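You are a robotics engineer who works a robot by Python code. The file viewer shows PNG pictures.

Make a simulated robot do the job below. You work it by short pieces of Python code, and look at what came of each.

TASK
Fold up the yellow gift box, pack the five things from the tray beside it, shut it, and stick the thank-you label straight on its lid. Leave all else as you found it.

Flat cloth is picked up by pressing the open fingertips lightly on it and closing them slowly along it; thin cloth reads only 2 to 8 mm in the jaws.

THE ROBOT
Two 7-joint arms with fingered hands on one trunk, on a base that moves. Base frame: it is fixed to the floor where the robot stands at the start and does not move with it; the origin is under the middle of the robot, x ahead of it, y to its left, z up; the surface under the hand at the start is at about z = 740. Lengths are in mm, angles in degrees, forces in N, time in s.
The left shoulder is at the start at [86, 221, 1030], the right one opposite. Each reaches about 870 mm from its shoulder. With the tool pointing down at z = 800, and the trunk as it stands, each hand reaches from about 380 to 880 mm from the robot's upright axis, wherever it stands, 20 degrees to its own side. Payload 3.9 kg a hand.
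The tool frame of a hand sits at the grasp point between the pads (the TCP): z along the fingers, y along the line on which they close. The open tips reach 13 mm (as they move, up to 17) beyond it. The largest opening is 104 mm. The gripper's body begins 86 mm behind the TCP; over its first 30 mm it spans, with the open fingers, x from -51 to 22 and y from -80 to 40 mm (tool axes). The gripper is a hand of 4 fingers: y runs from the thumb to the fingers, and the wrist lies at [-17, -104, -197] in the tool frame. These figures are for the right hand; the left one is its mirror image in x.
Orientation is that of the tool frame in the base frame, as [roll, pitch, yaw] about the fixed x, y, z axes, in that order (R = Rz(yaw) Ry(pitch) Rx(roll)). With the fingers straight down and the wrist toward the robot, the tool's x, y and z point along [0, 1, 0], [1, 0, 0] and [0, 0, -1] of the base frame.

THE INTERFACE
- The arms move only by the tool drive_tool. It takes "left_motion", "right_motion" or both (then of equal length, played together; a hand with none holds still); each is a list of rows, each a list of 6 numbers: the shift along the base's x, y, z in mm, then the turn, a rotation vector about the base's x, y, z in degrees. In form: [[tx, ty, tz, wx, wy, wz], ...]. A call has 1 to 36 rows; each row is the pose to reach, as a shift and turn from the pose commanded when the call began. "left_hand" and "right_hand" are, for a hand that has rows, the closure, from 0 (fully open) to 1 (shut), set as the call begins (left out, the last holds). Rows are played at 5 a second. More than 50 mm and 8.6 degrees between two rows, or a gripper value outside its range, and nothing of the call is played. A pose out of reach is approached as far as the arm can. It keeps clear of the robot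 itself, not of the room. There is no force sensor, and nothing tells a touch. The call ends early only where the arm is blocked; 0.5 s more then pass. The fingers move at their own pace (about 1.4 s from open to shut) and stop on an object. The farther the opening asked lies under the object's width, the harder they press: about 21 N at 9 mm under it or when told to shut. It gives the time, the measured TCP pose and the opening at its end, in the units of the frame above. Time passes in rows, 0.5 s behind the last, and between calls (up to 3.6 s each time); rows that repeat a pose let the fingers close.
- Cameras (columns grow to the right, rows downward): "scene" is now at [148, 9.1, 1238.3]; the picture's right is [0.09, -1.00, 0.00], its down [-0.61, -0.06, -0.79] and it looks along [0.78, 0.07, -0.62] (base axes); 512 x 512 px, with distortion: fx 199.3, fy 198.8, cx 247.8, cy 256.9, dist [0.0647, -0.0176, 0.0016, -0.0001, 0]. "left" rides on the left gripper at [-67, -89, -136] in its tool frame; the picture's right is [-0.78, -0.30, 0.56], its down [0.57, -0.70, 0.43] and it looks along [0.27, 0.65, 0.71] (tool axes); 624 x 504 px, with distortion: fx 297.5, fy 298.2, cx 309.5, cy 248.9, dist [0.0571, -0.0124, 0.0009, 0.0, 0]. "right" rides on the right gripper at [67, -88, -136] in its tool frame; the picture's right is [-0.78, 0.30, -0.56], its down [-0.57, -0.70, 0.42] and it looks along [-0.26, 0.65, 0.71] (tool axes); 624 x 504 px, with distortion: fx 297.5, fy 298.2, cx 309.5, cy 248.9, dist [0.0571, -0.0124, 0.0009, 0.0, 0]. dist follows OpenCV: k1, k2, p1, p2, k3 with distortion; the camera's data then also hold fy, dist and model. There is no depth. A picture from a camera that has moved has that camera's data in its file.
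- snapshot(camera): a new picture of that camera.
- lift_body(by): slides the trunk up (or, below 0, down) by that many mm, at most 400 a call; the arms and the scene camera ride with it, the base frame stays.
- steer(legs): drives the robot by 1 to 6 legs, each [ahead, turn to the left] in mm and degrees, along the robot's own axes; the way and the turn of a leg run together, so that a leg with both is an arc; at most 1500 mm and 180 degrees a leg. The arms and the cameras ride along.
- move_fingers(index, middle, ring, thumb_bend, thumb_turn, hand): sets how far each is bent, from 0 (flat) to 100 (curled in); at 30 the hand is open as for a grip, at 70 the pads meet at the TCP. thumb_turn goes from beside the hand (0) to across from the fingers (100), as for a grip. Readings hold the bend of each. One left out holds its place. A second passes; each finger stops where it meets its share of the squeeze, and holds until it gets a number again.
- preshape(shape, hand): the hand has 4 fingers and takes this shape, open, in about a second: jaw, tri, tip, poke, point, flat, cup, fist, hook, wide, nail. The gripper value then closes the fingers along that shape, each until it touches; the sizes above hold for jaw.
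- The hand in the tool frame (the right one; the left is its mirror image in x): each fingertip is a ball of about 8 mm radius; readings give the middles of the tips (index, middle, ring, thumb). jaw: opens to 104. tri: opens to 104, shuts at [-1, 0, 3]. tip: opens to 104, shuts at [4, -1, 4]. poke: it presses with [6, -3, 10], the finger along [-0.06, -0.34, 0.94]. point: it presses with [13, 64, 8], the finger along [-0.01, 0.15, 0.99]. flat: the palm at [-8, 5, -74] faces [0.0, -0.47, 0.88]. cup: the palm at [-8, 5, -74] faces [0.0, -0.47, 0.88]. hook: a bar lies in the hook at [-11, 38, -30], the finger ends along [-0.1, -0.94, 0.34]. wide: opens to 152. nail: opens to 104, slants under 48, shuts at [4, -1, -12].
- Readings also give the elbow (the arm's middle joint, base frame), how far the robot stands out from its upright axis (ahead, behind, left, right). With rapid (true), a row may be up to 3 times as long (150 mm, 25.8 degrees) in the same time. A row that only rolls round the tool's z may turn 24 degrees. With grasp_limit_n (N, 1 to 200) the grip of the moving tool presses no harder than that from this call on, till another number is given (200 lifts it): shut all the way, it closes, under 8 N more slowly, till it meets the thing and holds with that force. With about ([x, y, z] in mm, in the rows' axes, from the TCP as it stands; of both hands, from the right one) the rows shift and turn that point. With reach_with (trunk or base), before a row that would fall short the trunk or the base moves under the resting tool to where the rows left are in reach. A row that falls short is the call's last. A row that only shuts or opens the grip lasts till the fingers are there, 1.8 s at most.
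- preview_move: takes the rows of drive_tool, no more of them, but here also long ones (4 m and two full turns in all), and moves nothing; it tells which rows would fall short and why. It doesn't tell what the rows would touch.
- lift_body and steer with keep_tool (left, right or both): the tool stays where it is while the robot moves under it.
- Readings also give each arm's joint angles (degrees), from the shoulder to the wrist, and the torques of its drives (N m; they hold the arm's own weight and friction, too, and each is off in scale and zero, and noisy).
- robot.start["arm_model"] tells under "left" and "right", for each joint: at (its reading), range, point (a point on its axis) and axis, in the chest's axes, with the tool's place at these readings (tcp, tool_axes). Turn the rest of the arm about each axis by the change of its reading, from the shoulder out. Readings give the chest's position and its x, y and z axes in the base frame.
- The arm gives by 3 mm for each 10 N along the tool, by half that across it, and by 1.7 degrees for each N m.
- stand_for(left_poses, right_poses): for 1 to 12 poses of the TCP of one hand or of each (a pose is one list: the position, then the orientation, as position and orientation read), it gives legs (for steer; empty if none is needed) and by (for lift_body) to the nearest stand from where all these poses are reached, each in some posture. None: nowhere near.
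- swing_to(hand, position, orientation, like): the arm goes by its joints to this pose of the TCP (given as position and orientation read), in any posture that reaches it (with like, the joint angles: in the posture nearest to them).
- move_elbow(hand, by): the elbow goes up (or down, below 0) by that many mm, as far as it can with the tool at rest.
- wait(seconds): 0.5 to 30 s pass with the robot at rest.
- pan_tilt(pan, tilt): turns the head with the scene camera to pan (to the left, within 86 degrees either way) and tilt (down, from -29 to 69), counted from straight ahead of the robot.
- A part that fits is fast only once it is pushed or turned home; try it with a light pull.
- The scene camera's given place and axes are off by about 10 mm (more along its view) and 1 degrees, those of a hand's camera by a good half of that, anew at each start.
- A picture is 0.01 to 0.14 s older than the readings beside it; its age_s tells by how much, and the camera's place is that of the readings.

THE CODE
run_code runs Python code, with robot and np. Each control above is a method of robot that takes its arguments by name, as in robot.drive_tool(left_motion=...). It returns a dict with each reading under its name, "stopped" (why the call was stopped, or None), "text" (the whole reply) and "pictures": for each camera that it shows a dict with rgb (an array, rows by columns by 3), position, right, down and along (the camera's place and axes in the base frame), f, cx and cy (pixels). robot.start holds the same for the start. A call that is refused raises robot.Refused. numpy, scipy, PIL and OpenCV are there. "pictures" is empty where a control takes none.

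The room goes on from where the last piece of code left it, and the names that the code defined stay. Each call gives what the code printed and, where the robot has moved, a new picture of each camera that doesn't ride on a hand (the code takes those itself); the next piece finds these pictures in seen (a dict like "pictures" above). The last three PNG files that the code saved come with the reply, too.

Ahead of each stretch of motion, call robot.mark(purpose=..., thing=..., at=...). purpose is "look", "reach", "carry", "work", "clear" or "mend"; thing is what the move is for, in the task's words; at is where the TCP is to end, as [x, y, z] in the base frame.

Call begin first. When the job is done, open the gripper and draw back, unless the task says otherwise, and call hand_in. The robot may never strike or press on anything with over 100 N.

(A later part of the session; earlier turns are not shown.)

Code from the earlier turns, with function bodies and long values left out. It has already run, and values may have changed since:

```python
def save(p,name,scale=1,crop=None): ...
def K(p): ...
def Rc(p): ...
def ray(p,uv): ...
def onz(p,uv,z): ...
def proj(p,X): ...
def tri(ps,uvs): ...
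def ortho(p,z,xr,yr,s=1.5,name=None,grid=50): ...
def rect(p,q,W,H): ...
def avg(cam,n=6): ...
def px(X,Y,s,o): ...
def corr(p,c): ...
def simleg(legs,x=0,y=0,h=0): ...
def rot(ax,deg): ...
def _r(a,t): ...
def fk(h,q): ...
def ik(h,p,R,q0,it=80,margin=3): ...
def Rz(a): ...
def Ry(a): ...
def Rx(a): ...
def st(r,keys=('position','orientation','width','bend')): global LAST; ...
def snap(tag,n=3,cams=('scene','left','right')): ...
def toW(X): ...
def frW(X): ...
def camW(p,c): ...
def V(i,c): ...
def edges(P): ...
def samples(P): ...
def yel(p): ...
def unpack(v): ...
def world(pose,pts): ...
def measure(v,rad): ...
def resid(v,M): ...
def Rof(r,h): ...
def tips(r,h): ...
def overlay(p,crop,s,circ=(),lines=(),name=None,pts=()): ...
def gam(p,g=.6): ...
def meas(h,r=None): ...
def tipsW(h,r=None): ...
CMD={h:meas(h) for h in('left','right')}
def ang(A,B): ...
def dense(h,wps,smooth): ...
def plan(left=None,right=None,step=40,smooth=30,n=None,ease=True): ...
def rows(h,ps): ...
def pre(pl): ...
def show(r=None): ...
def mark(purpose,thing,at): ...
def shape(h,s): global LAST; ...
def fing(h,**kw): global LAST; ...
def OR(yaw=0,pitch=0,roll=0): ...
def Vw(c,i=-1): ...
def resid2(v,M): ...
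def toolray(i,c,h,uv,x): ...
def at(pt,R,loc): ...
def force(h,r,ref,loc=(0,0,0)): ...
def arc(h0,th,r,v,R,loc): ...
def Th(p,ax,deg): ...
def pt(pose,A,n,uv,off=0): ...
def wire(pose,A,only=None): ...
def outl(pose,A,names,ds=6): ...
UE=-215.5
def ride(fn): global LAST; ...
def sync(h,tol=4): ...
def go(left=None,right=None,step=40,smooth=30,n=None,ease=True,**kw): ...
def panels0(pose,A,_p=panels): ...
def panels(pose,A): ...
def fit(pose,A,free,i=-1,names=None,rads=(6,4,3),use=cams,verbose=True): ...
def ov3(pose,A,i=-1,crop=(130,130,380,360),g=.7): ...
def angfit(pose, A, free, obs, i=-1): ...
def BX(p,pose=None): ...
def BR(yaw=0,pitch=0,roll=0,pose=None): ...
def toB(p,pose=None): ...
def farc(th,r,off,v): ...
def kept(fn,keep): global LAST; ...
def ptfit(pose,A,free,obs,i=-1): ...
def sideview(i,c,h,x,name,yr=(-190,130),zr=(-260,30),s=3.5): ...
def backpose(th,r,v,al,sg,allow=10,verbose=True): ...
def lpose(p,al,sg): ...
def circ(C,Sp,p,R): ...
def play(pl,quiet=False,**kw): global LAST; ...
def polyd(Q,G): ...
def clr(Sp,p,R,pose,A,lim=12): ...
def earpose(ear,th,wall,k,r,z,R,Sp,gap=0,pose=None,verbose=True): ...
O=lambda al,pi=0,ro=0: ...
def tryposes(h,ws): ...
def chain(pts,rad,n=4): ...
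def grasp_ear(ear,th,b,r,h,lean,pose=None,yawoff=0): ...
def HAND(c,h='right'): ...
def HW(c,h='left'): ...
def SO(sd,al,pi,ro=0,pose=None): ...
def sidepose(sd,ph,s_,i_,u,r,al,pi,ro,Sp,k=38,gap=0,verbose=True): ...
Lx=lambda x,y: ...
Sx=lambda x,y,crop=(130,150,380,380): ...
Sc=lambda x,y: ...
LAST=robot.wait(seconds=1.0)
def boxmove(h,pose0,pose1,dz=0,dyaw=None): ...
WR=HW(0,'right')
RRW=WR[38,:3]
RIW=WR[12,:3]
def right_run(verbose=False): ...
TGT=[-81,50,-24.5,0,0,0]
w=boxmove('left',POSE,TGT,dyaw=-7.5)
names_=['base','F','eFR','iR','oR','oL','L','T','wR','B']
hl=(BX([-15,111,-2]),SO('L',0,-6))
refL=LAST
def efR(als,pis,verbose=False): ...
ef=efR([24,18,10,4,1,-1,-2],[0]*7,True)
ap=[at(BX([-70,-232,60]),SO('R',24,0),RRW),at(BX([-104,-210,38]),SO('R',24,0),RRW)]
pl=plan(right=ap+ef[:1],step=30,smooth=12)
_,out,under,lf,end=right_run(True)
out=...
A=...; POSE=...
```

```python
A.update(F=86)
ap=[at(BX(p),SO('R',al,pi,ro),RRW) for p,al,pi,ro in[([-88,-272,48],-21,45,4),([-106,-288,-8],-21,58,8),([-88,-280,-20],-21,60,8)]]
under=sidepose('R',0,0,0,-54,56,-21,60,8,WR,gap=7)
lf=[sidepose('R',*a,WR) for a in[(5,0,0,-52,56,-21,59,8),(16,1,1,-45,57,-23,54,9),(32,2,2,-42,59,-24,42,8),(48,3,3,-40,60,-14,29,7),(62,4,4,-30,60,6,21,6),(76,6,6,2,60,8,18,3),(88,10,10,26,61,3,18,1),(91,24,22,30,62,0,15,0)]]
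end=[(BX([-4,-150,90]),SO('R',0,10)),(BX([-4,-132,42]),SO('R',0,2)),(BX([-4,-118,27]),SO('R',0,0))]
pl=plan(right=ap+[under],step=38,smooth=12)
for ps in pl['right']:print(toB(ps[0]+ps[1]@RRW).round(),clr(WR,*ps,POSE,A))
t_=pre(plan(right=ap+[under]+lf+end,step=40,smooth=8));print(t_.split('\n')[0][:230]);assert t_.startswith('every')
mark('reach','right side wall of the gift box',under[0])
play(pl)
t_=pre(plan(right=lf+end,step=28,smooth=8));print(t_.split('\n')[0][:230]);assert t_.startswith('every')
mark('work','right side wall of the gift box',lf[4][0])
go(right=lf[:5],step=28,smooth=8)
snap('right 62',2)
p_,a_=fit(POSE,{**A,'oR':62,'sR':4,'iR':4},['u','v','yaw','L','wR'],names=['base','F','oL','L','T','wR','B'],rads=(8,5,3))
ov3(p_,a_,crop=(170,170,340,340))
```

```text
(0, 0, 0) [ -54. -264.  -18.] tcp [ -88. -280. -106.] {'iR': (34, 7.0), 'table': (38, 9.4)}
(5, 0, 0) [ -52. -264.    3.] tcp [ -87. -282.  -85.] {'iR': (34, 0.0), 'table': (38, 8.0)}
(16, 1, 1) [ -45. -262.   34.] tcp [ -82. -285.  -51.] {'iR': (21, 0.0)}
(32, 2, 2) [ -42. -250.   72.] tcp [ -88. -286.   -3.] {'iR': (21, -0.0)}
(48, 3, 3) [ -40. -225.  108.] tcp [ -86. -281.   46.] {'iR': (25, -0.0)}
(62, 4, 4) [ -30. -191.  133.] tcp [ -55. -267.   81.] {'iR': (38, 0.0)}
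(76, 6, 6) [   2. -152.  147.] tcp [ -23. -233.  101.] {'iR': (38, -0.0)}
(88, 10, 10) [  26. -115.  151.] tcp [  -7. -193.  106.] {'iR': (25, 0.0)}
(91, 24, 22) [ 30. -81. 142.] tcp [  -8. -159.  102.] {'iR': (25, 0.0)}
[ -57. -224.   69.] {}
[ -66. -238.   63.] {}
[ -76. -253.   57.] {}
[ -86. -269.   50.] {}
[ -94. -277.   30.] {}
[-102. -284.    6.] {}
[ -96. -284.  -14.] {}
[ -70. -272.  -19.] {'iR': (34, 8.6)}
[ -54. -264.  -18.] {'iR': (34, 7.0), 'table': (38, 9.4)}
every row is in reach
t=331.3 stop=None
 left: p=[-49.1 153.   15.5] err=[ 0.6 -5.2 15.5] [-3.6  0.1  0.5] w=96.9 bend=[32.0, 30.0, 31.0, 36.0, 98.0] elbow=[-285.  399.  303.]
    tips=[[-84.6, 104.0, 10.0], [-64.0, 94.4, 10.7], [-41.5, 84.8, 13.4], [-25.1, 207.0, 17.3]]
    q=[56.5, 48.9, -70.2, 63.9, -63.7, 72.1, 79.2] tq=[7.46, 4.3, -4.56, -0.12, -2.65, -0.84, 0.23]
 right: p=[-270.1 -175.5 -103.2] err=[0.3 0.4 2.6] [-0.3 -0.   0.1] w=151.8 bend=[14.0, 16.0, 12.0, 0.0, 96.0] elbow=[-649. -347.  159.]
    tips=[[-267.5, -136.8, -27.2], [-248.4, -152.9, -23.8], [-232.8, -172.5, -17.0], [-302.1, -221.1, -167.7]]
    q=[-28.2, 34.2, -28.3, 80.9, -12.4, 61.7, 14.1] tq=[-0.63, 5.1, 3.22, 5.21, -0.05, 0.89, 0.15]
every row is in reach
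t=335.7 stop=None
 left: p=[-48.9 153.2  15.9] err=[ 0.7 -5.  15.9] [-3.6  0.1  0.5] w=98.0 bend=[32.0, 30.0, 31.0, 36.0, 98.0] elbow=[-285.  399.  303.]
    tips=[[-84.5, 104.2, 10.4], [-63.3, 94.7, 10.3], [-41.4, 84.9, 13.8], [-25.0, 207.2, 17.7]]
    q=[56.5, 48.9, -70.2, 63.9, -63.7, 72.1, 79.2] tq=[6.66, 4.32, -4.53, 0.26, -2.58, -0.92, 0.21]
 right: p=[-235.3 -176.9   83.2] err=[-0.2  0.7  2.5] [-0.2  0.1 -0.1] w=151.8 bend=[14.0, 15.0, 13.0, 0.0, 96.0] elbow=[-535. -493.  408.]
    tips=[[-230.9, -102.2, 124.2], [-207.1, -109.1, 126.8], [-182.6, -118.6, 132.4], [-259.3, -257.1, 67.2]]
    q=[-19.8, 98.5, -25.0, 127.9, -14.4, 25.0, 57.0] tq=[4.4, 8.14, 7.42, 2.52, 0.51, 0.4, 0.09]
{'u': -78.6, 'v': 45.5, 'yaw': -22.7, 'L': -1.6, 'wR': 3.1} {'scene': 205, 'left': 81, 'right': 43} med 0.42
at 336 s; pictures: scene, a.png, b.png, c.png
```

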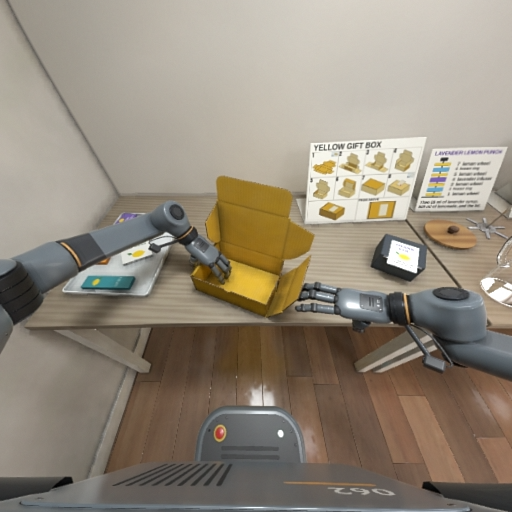

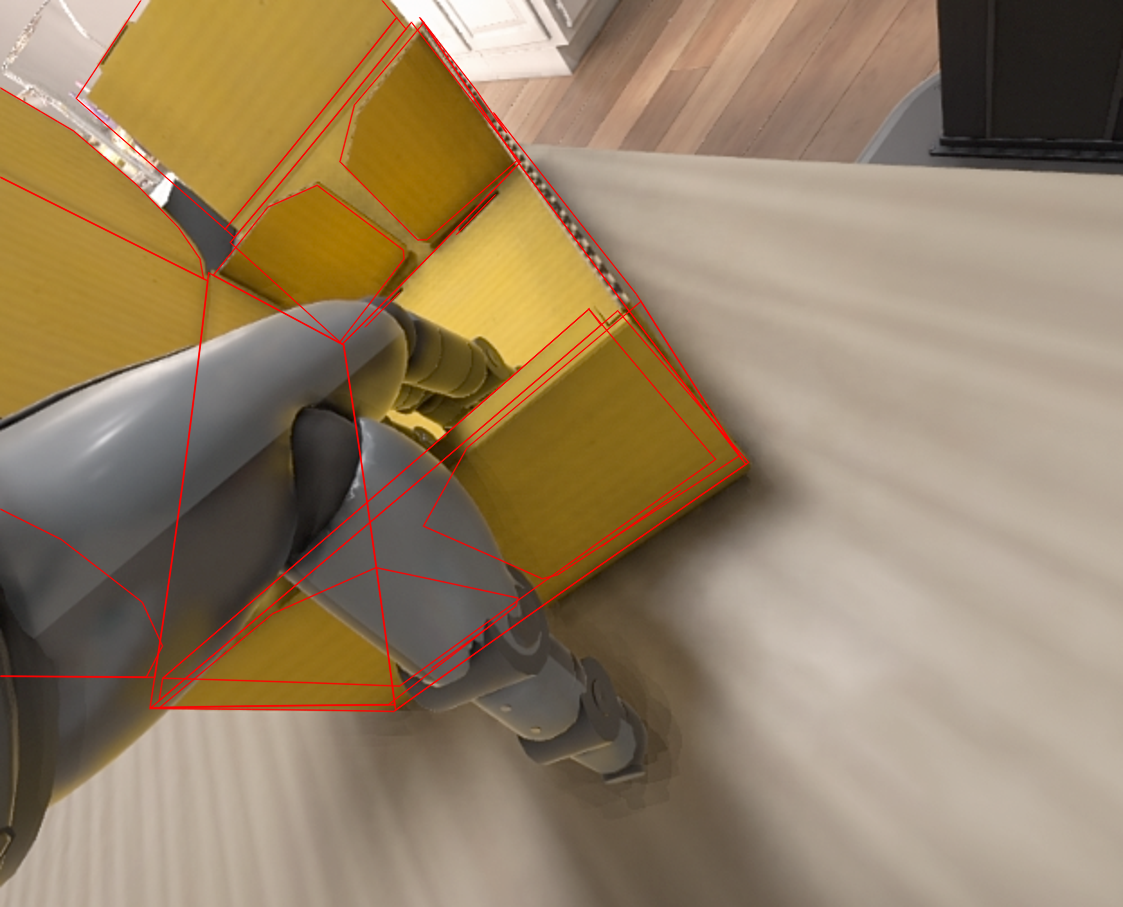

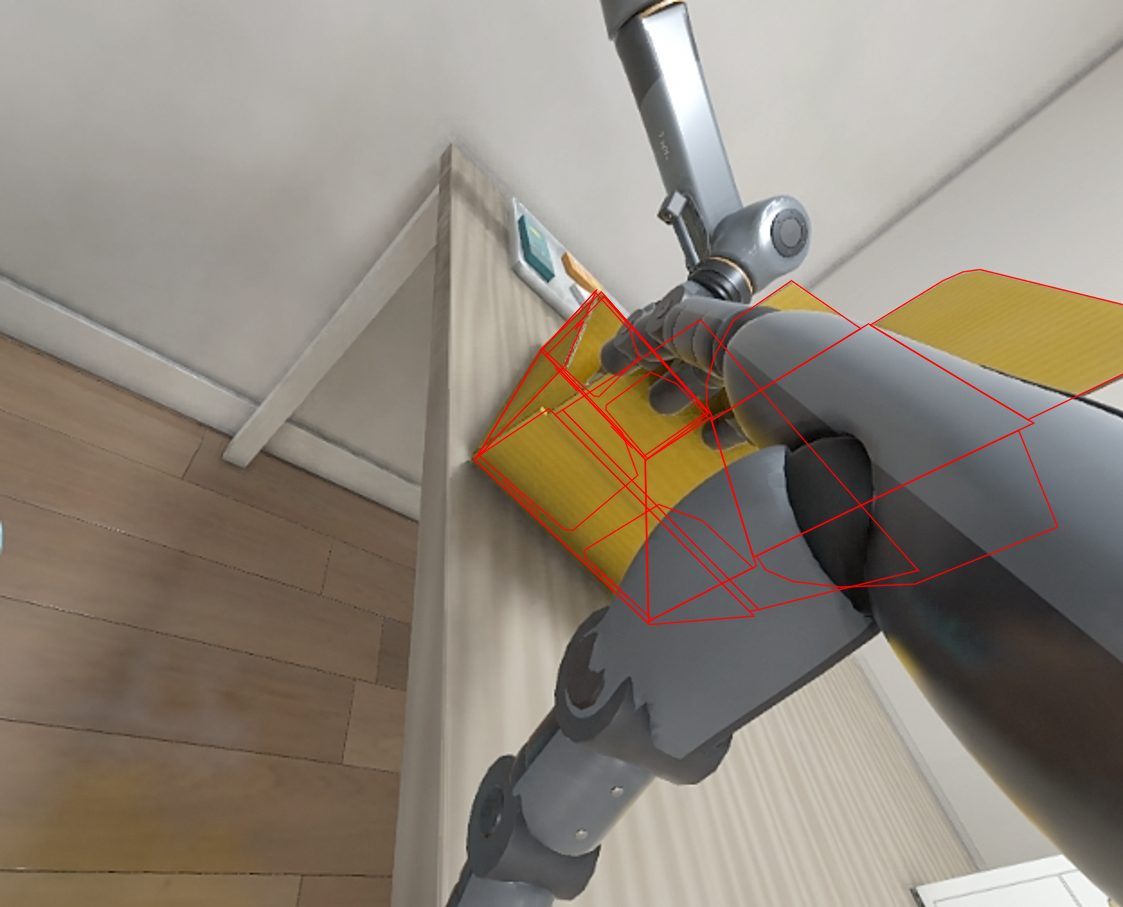

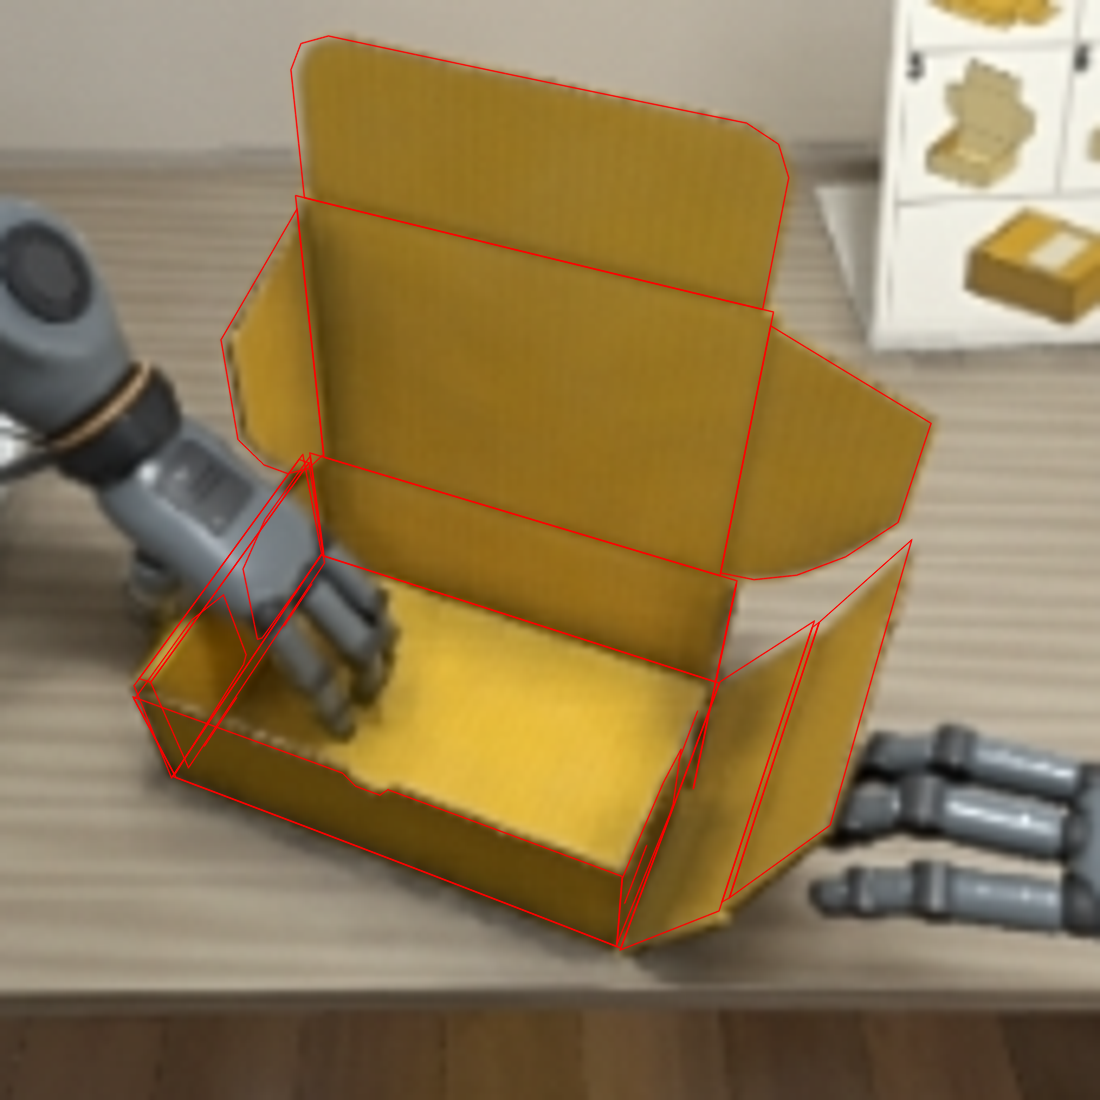

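```python
POSE=[-78.3,45.3,-23.1,0,0,0]
lf=[sidepose('R',*a,WR) for a in[(70,5,4,-18,61,9,19,5),(80,7,6,8,61,8,18,3),(89,12,11,26,62,3,17,1),(91,24,22,30,63,0,15,0)]]
mark('work','right side wall of the gift box',lf[-1][0]);refR=LAST
go(right=lf,step=22,smooth=8)
print(force('right',LAST,refR,WR[25,:3]))
snap('right up',1)
p_,a_=fit(POSE,{**A,'oR':91,'sR':24,'iR':22},['u','v','yaw'],names=['base','F','oL','L','T','wR','B'],rads=(8,5,3))
ov3(p_,a_,crop=(170,170,340,340))
```

```text
(70, 5, 4) [ -18. -171.  142.] tcp [ -40. -250.   94.] {'iR': (38, 0.0)}
(80, 7, 6) [   8. -141.  150.] tcp [ -17. -221.  104.] {'iR': (38, 0.0)}
(89, 12, 11) [  26. -109.  152.] tcp [  -7. -187.  108.] {'iR': (25, 0.0)}
(91, 24, 22) [ 30. -80. 143.] tcp [  -8. -158.  103.] {'iR': (25, 0.0)}
t=337.8 stop=None
 left: p=[-48.9 153.1  15.6] err=[ 0.7 -5.1 15.6] [-3.5  0.1  0.5] w=97.4 bend=[32.0, 30.0, 31.0, 36.0, 98.0] elbow=[-285.  399.  303.]
    tips=[[-84.5, 104.1, 10.0], [-63.3, 94.6, 9.9], [-41.4, 84.9, 13.4], [-25.0, 207.1, 17.5]]
    q=[56.5, 48.9, -70.2, 63.9, -63.7, 72.1, 79.2] tq=[6.84, 4.12, -4.25, 0.04, -2.53, -0.84, 0.18]
 right: p=[-148.7  -96.7  104.9] err=[-0.9  0.4  2.4] [-0.  -0.1  0. ] w=151.8 bend=[14.0, 16.0, 13.0, 0.0, 96.0] elbow=[-422. -477.  367.]
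    tips=[[-131.8, -20.8, 140.1], [-108.1, -29.5, 138.9], [-84.6, -41.6, 143.1], [-182.1, -174.7, 97.4]]
    q=[39.6, 83.3, -64.4, 115.7, -56.0, 25.0, 119.8] tq=[9.49, 7.24, 9.15, 1.85, 0.99, -0.5, 0.04]
[-2.8 -2.  -2.7]
{'u': -77.6, 'v': 44.0, 'yaw': -21.7} {'scene': 216, 'left': 60, 'right': 37} med 0.47
at 338 s; pictures: scene, a.png, b.png, c.png
```

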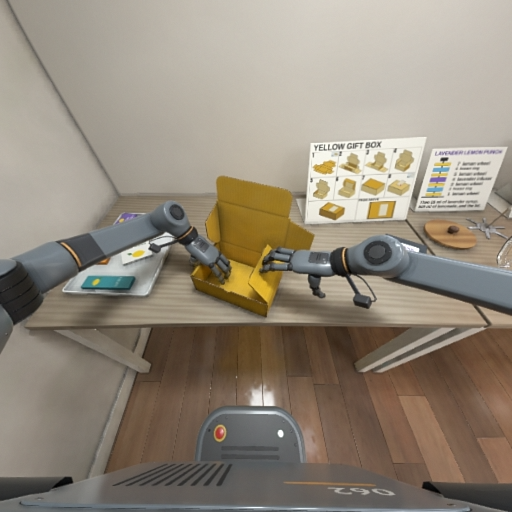

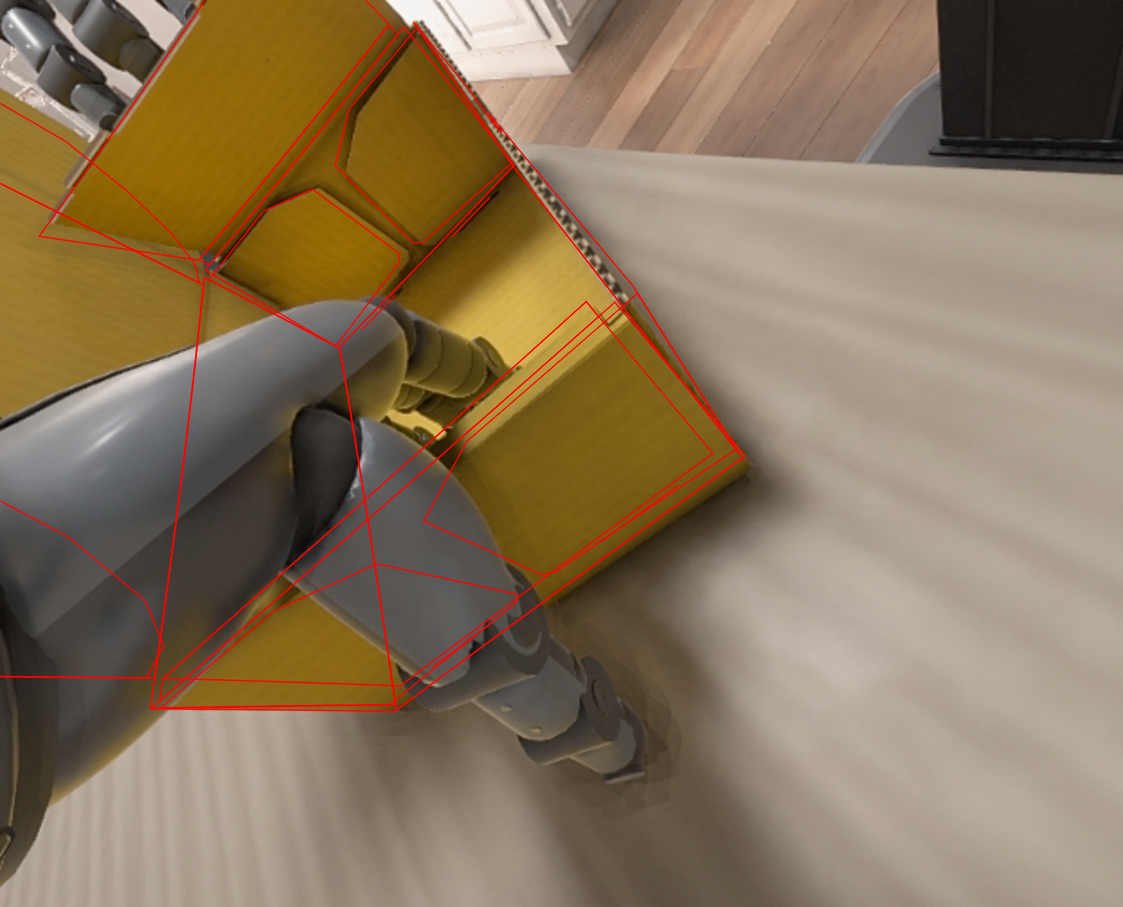

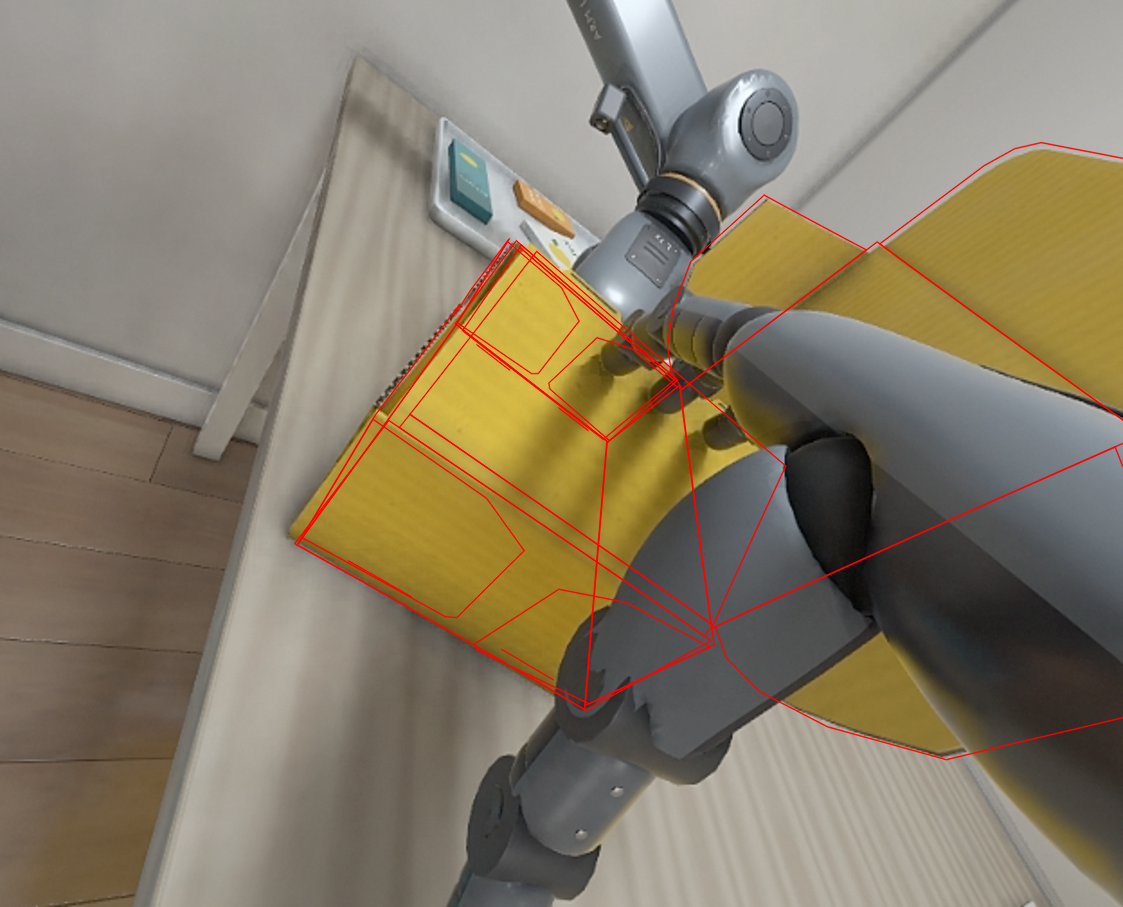

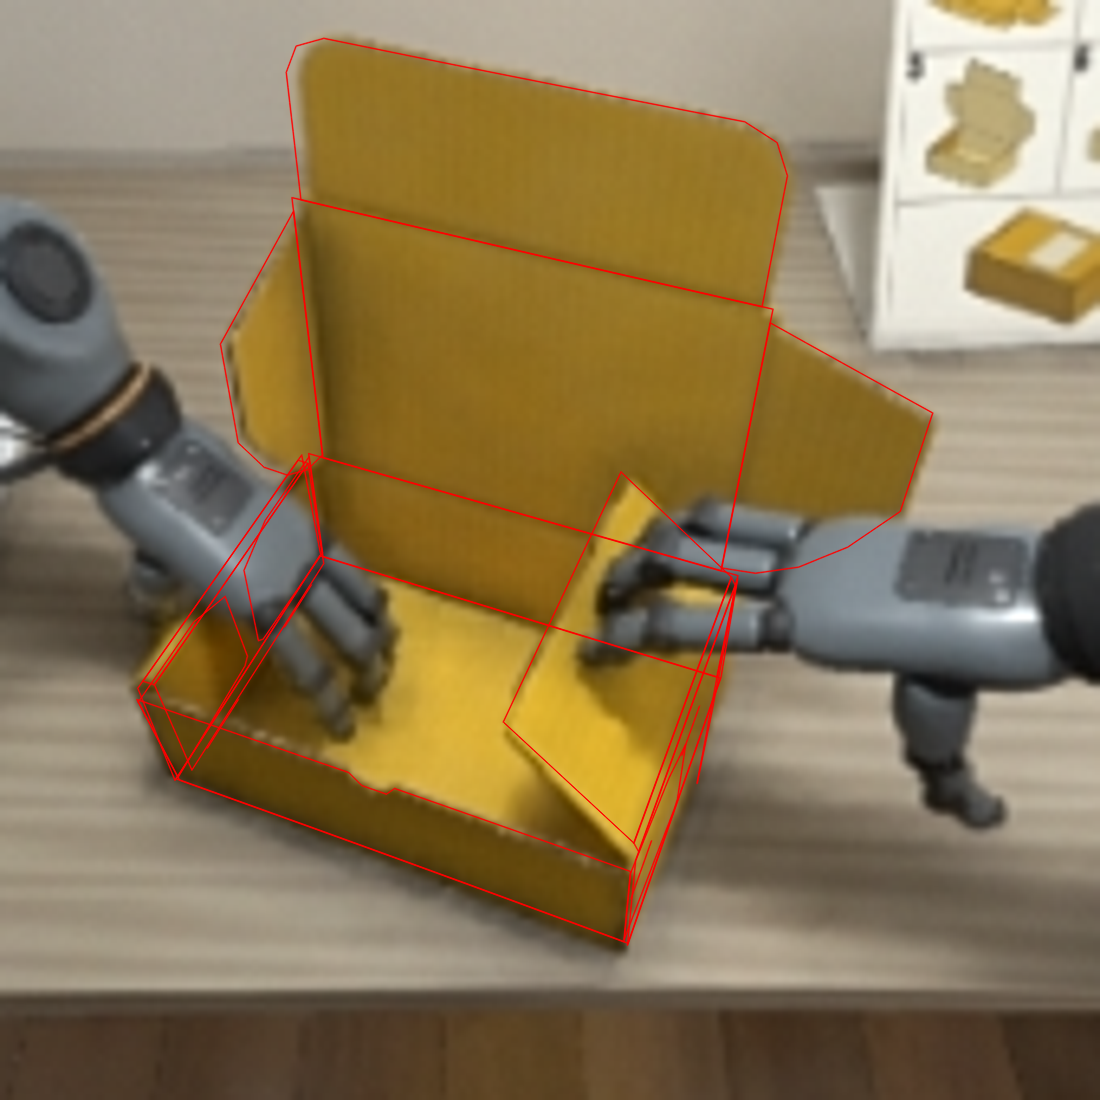

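```python
POSE=[-78,45.3,-23.4,0,0,0]
lf=[sidepose('R',*a,WR) for a in [(91,33,30,30,63,0,13,0),(90,42,38,30,63,0,11,0),(90,51,47,30,62,0,8,0),(89,59,55,30,61,0,5,0)]]
W3R=HW(.32,'right')
lf2=[sidepose('R',*a,W3R) for a in [(89,66,62,29,61,0,4,0),(89,75,72,29,61,0,2,0)]]
g=(BX([-6,-118,27]),SO('R',0,0))
t_=pre(plan(right=lf+lf2+[g],step=25,smooth=6));assert t_.startswith('every'),t_
mark('work','right inner wall of the gift box',g[0])
go(right=lf,step=22,smooth=6,quiet=True)
go(right=lf2,n=4,smooth=4,right_hand=.32,quiet=True)
pl=plan(right=[g],n=12,ease=False);play(pl,right_hand=1.0,quiet=True)
for k in range(8):
    print(LAST['right_width'],LAST['right_bend'])
    if LAST['right_width']<14:break
    LAST=robot.wait(seconds=1.0)
show()
snap('right shut',2)
A.update(oR=90,sR=90,iR=90,eBR=90,eFR=90)
overlay(gam(V(-1,'left'),.6),(100,0,340,200),4.6,name='a.png');overlay(gam(V(-1,'left'),.6),(100,0,340,200),4.6,lines=wire(POSE,A),name='b.png');print(toB(tipsW('right')).round(1))
```

```text
(91, 33, 30) [ 30. -65. 129.] tcp [  -8. -145.   92.] {'iR': (25, 0.0)}
(90, 42, 38) [ 30. -56. 113.] tcp [  -8. -137.   79.] {'iR': (25, 0.0)}
(90, 51, 47) [ 30. -52.  93.] tcp [  -8. -135.   63.] {'iR': (25, -0.0)}
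(89, 59, 55) [ 30. -55.  76.] tcp [  -8. -139.   50.] {'iR': (12, 0.0)}
(89, 66, 62) [ 29. -60.  60.] tcp [  -6. -119.   55.] {'iR': (25, -0.0)}
(89, 75, 72) [ 29. -72.  41.] tcp [  -6. -131.   39.] {'iR': (12, -0.0)}
85.1 [42.0, 38.0, 31.0, 37.0, 99.0]
85.0 [42.0, 38.0, 31.0, 37.0, 99.0]
85.0 [42.0, 38.0, 31.0, 37.0, 99.0]
85.0 [42.0, 38.0, 31.0, 37.0, 99.0]
84.6 [42.0, 38.0, 31.0, 37.0, 99.0]
84.6 [42.0, 38.0, 31.0, 37.0, 99.0]
84.6 [42.0, 38.0, 31.0, 37.0, 99.0]
84.6 [42.0, 38.0, 31.0, 37.0, 99.0]
t=354.6 stop=None
 left: p=[-48.9 153.2  15.8] err=[ 0.7 -5.  15.8] [-3.6  0.1  0.6] w=97.5 bend=[32.0, 30.0, 31.0, 36.0, 98.0] elbow=[-285.  399.  303.]
    tips=[[-84.4, 104.2, 10.3], [-63.2, 94.7, 10.2], [-41.2, 85.0, 13.7], [-25.1, 207.2, 17.6]]
    q=[56.5, 48.9, -70.2, 63.9, -63.6, 72.1, 79.2] tq=[6.71, 4.43, -4.57, 0.06, -2.64, -0.92, 0.21]
 right: p=[-132.1  -58.7   28.7] err=[-1.8  1.9  1.7] [ 0.  -0.2  0. ] w=84.6 bend=[42.0, 38.0, 31.0, 37.0, 99.0] elbow=[-332. -425.  353.]
    tips=[[-125.1, -13.8, 24.3], [-102.3, -17.3, 24.0], [-76.6, -17.9, 28.4], [-149.9, -100.1, 23.8]]
    q=[59.0, 66.6, -81.7, 103.4, -84.3, 31.3, 151.8] tq=[12.69, 5.96, 8.61, 1.3, 0.81, -0.27, 0.03]
[[ -19.8  -72.9   24.3]
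 [   2.6  -67.1   24. ]
 [  26.4  -57.4   28.4]
 [  -8.2 -162.    23.8]]
at 358 s; pictures: scene, a.png, b.png
```

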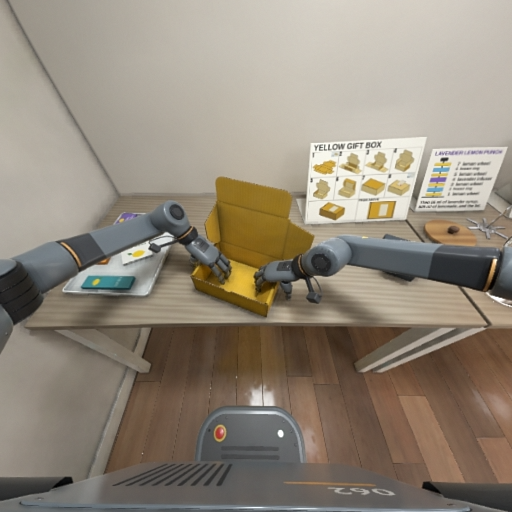

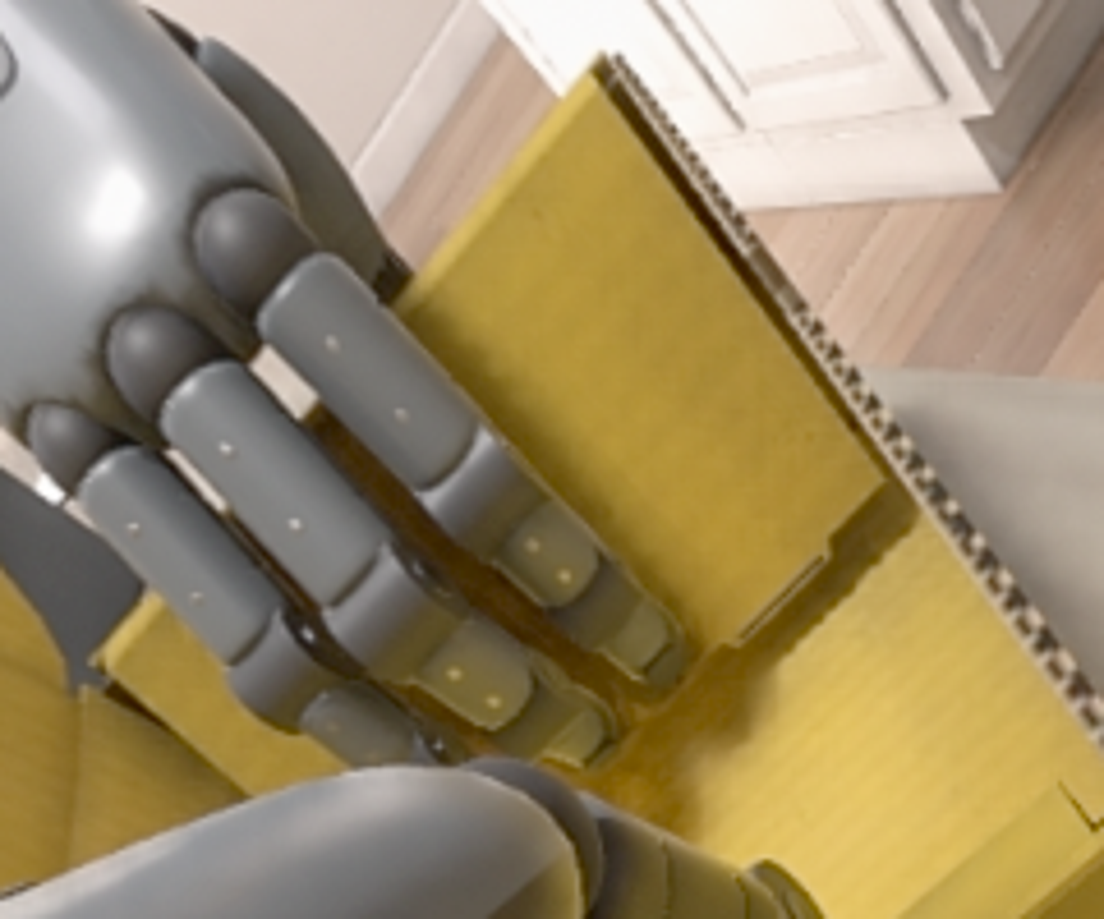

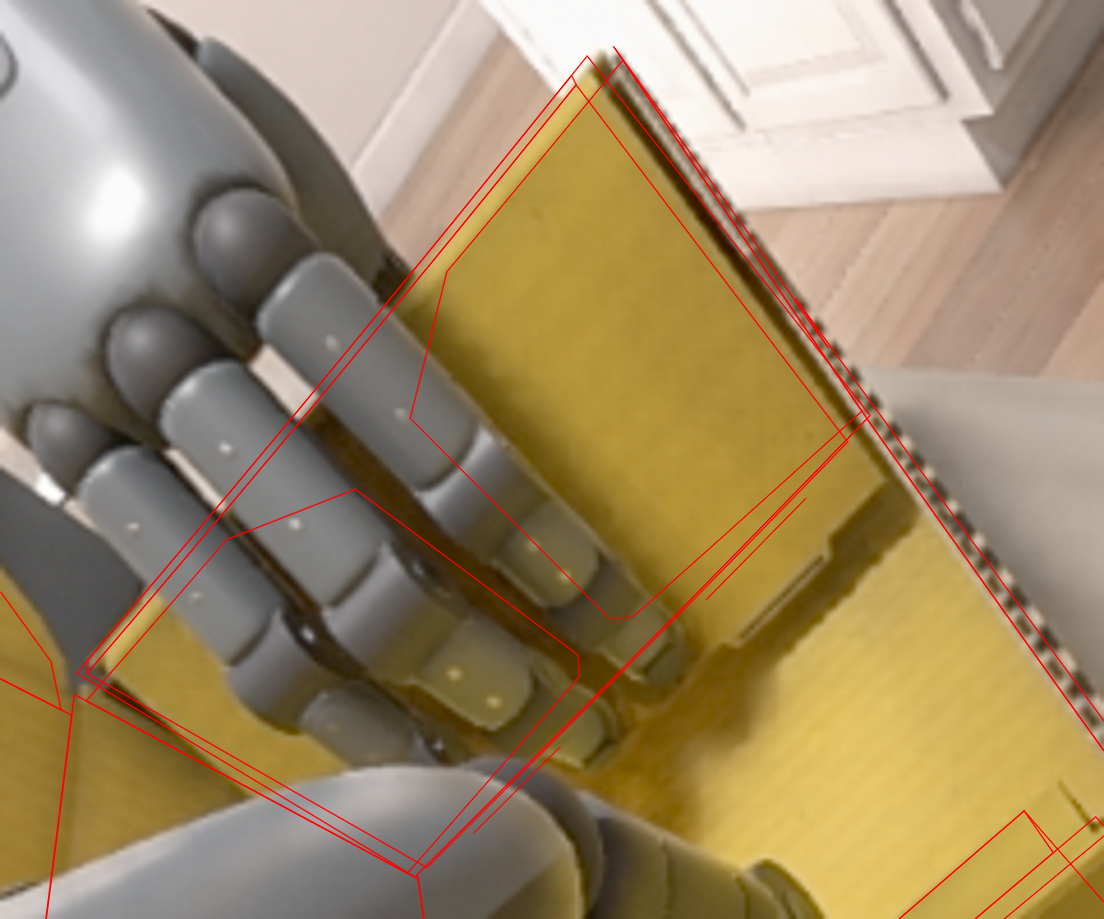

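```python
mark('work','right inner wall of the gift box',g[0])
play({'right':[(BX([-6,-122,28]),g[1]),(BX([-6,-122,28]),g[1])]},right_hand=1.0,grasp_limit_n=200,quiet=True)
w0=None
for k in range(8):
    print(LAST['right_width'],LAST['right_bend'])
    if LAST['right_width']<14 or (w0 is not None and w0-LAST['right_width']<.5):break
    w0=LAST['right_width'];LAST=robot.wait(seconds=1.0)
show()
snap('right shut2',1)
overlay(gam(V(-1,'left'),.6),(100,0,340,200),4.6,lines=wire(POSE,A),name='b.png');print(toB(tipsW('right')).round(1))
```

```text
84.5 [41.0, 38.0, 31.0, 37.0, 99.0]
84.6 [41.0, 38.0, 31.0, 37.0, 99.0]
t=360.7 stop=None
 left: p=[-48.6 154.1  17.3] err=[ 1.1 -4.1 17.3] [-3.8  0.1  0.5] w=97.4 bend=[32.0, 30.0, 31.0, 36.0, 98.0] elbow=[-285.  399.  303.]
    tips=[[-84.2, 105.1, 12.0], [-62.9, 95.4, 11.0], [-41.0, 85.8, 15.5], [-24.6, 208.1, 18.9]]
    q=[56.5, 48.9, -70.1, 63.9, -63.6, 72.2, 79.1] tq=[5.92, 4.4, -4.87, -0.14, -2.72, -1.0, 0.19]
 right: p=[-133.1  -63.4   30.2] err=[-1.1  0.9  2.2] [-0.1 -0.2  0. ] w=84.6 bend=[41.0, 38.0, 31.0, 37.0, 99.0] elbow=[-333. -427.  353.]
    tips=[[-125.0, -17.8, 25.6], [-103.2, -22.1, 25.5], [-77.5, -22.6, 29.8], [-150.8, -104.9, 25.4]]
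    q=[58.8, 67.2, -81.6, 103.7, -84.1, 31.3, 151.4] tq=[12.15, 6.65, 8.44, 1.49, 0.87, -0.3, 0.0]
[[ -18.1  -76.5   25.6]
 [   3.6  -71.8   25.5]
 [  27.4  -62.1   29.8]
 [  -7.2 -166.7   25.4]]
at 363 s; pictures: scene, b.png
```

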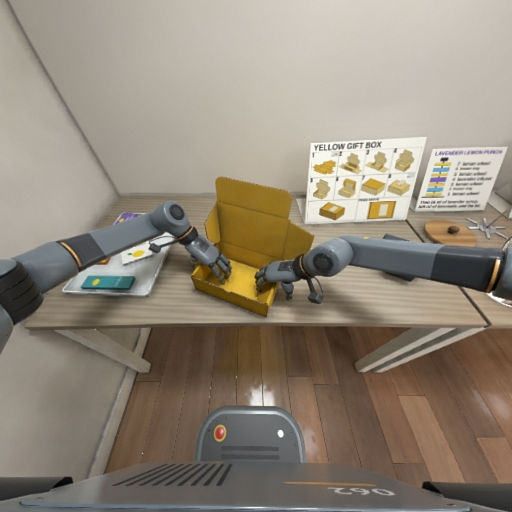

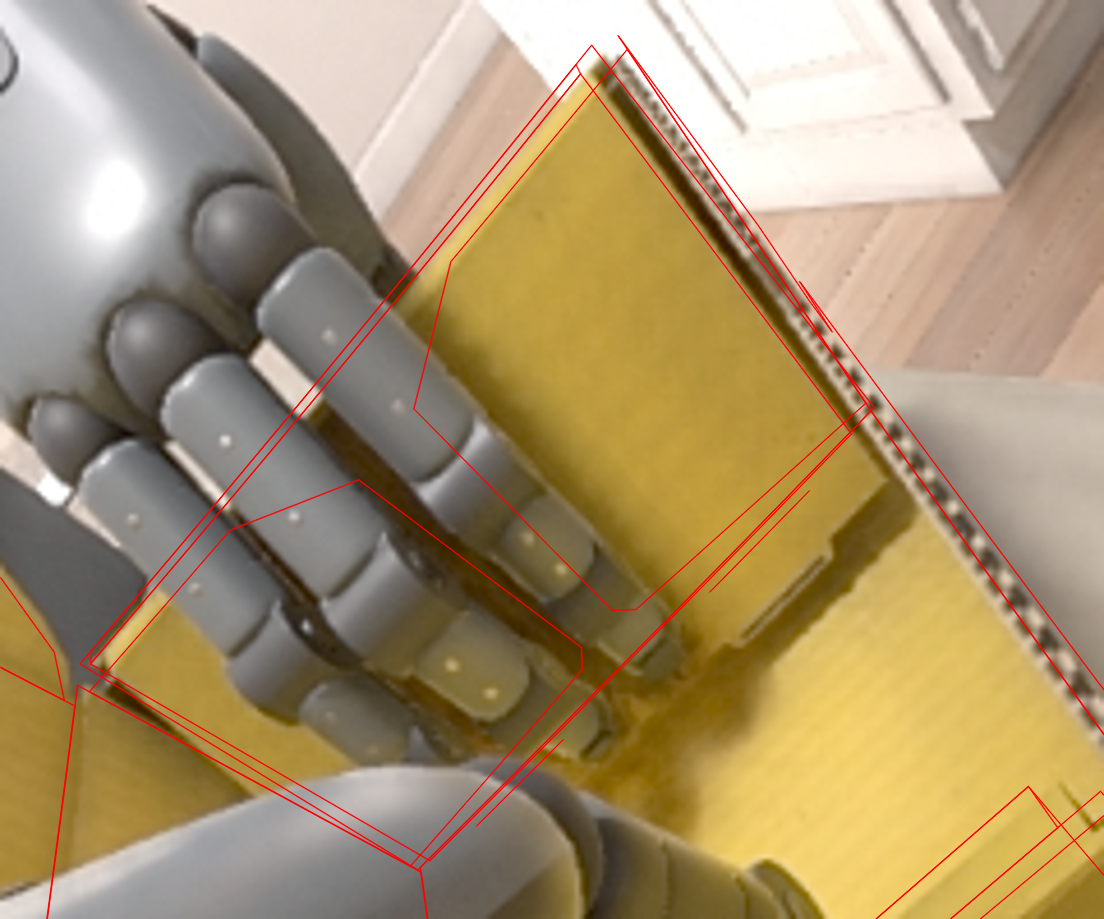

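```python
mark('work','right inner wall of the gift box',CMD['right'][0])
fing('right',index=74,middle=74,ring=74,thumb_bend=72);print(LAST['right_width'],LAST['right_bend'],toB(tipsW('right')).round(0).tolist())
LAST=robot.wait(seconds=1.0);print(LAST['right_width'],LAST['right_bend'],toB(tipsW('right')).round(0).tolist())
show()
snap('right shut3',1)
overlay(gam(V(-1,'left'),.6),(100,0,340,200),4.6,lines=wire(POSE,A),name='b.png');overlay(gam(V(-1,'right'),.7),(0,0,624,504),1.8,lines=wire(POSE,A),name='a.png');
```

```text
23.8 [54.0, 56.0, 54.0, 69.0, 99.0] [[-17.0, -91.0, 23.0], [3.0, -93.0, 26.0], [25.0, -92.0, 26.0], [-13.0, -130.0, 26.0]]
15.8 [60.0, 61.0, 60.0, 68.0, 98.0] [[-17.0, -99.0, 25.0], [4.0, -99.0, 26.0], [23.0, -100.0, 27.0], [-14.0, -129.0, 26.0]]
t=365.7 stop=None
 left: p=[-49.  152.6  16.5] err=[ 0.7 -5.6 16.5] [-3.4  0.2  0.4] w=97.3 bend=[32.0, 30.0, 31.0, 36.0, 98.0] elbow=[-285.  399.  303.]
    tips=[[-84.6, 103.7, 10.9], [-64.1, 93.4, 9.8], [-41.5, 84.3, 14.2], [-24.9, 206.6, 18.4]]
    q=[56.5, 48.9, -70.2, 63.9, -63.6, 72.2, 79.2] tq=[6.77, 4.5, -4.36, -0.27, -2.71, -1.08, 0.2]
 right: p=[-132.5  -61.8   28.3] err=[-0.6  2.5  0.3] [-0.2  0.1  0.3] w=15.8 bend=[60.0, 61.0, 60.0, 68.0, 98.0] elbow=[-334. -430.  352.]
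    tips=[[-132.8, -38.9, 24.7], [-113.8, -46.9, 25.8], [-96.7, -55.1, 27.4], [-141.9, -68.1, 25.7]]
    q=[58.7, 66.9, -81.6, 103.5, -83.8, 31.4, 150.8] tq=[13.02, 6.42, 9.48, 1.38, 1.18, -0.34, 0.16]
at 366 s; pictures: scene, b.png, a.png
```

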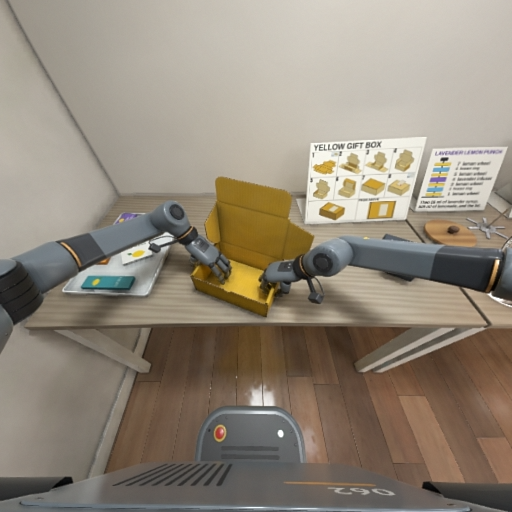

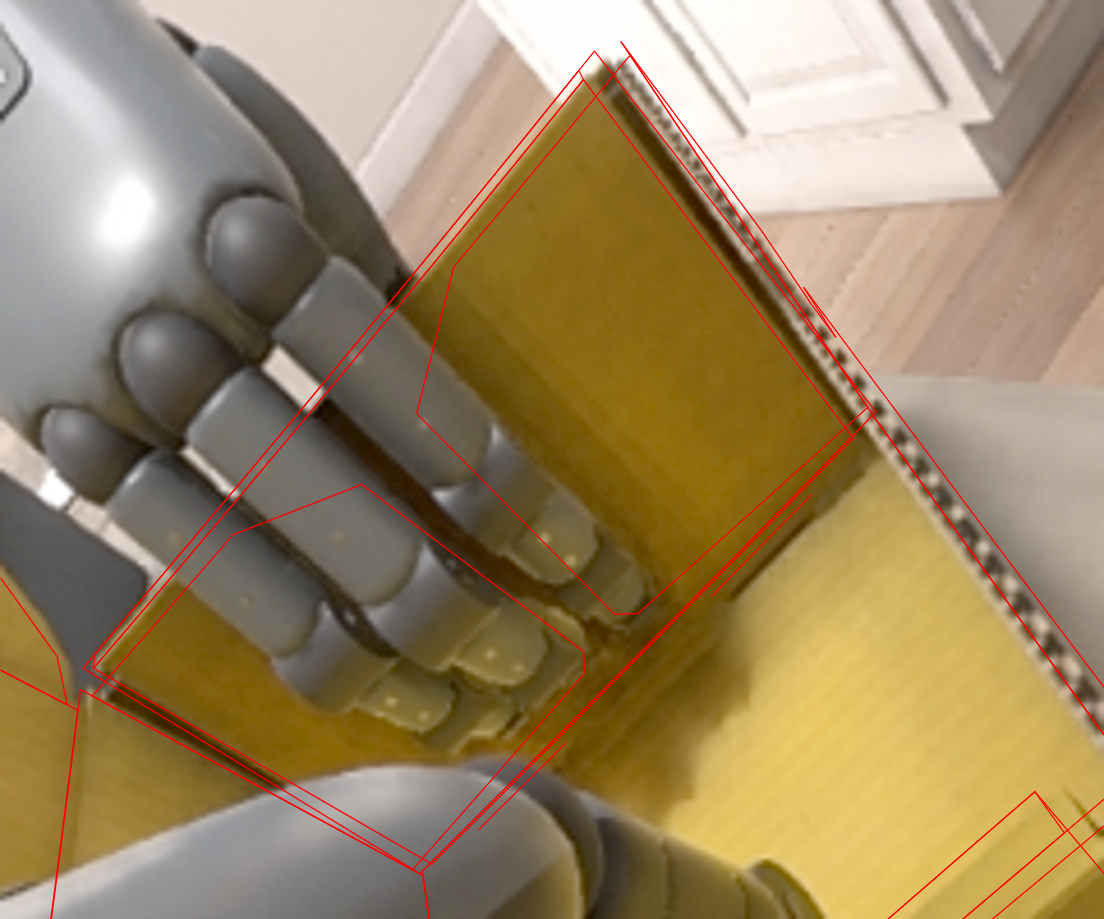

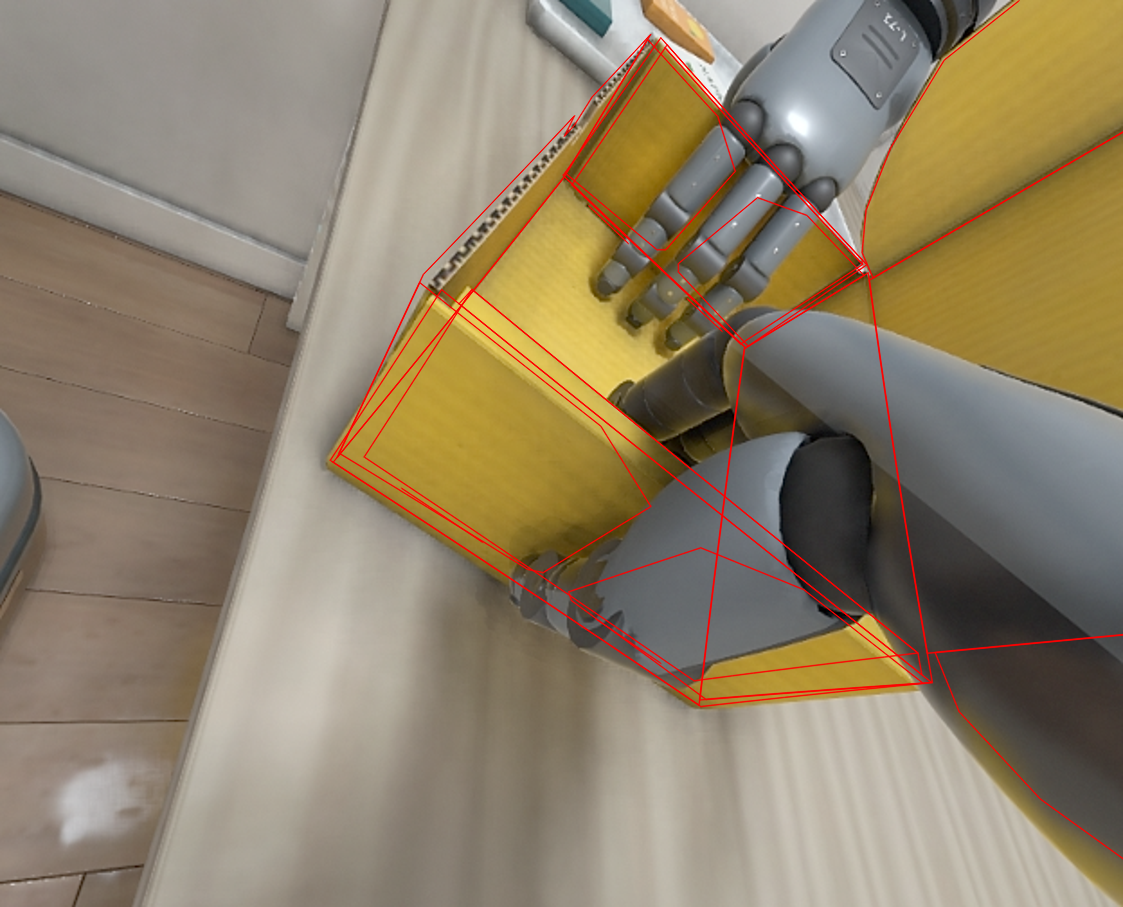

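```python
for k in range(3):
    LAST=robot.wait(seconds=0.8);print(LAST['right_width'],LAST['right_bend'],toB(tipsW('right')).round(0).tolist())
    if LAST['right_width']<9.5:break
snap('right shut4',1)
overlay(gam(V(-1,'left'),.6),(100,0,340,200),4.6,lines=wire(POSE,A),name='b.png');
```

```text
6.1 [66.0, 67.0, 66.0, 72.0, 98.0] [[-16.0, -107.0, 26.0], [2.0, -107.0, 29.0], [23.0, -107.0, 28.0], [-14.0, -128.0, 25.0]]
at 368 s; pictures: scene, b.png
```

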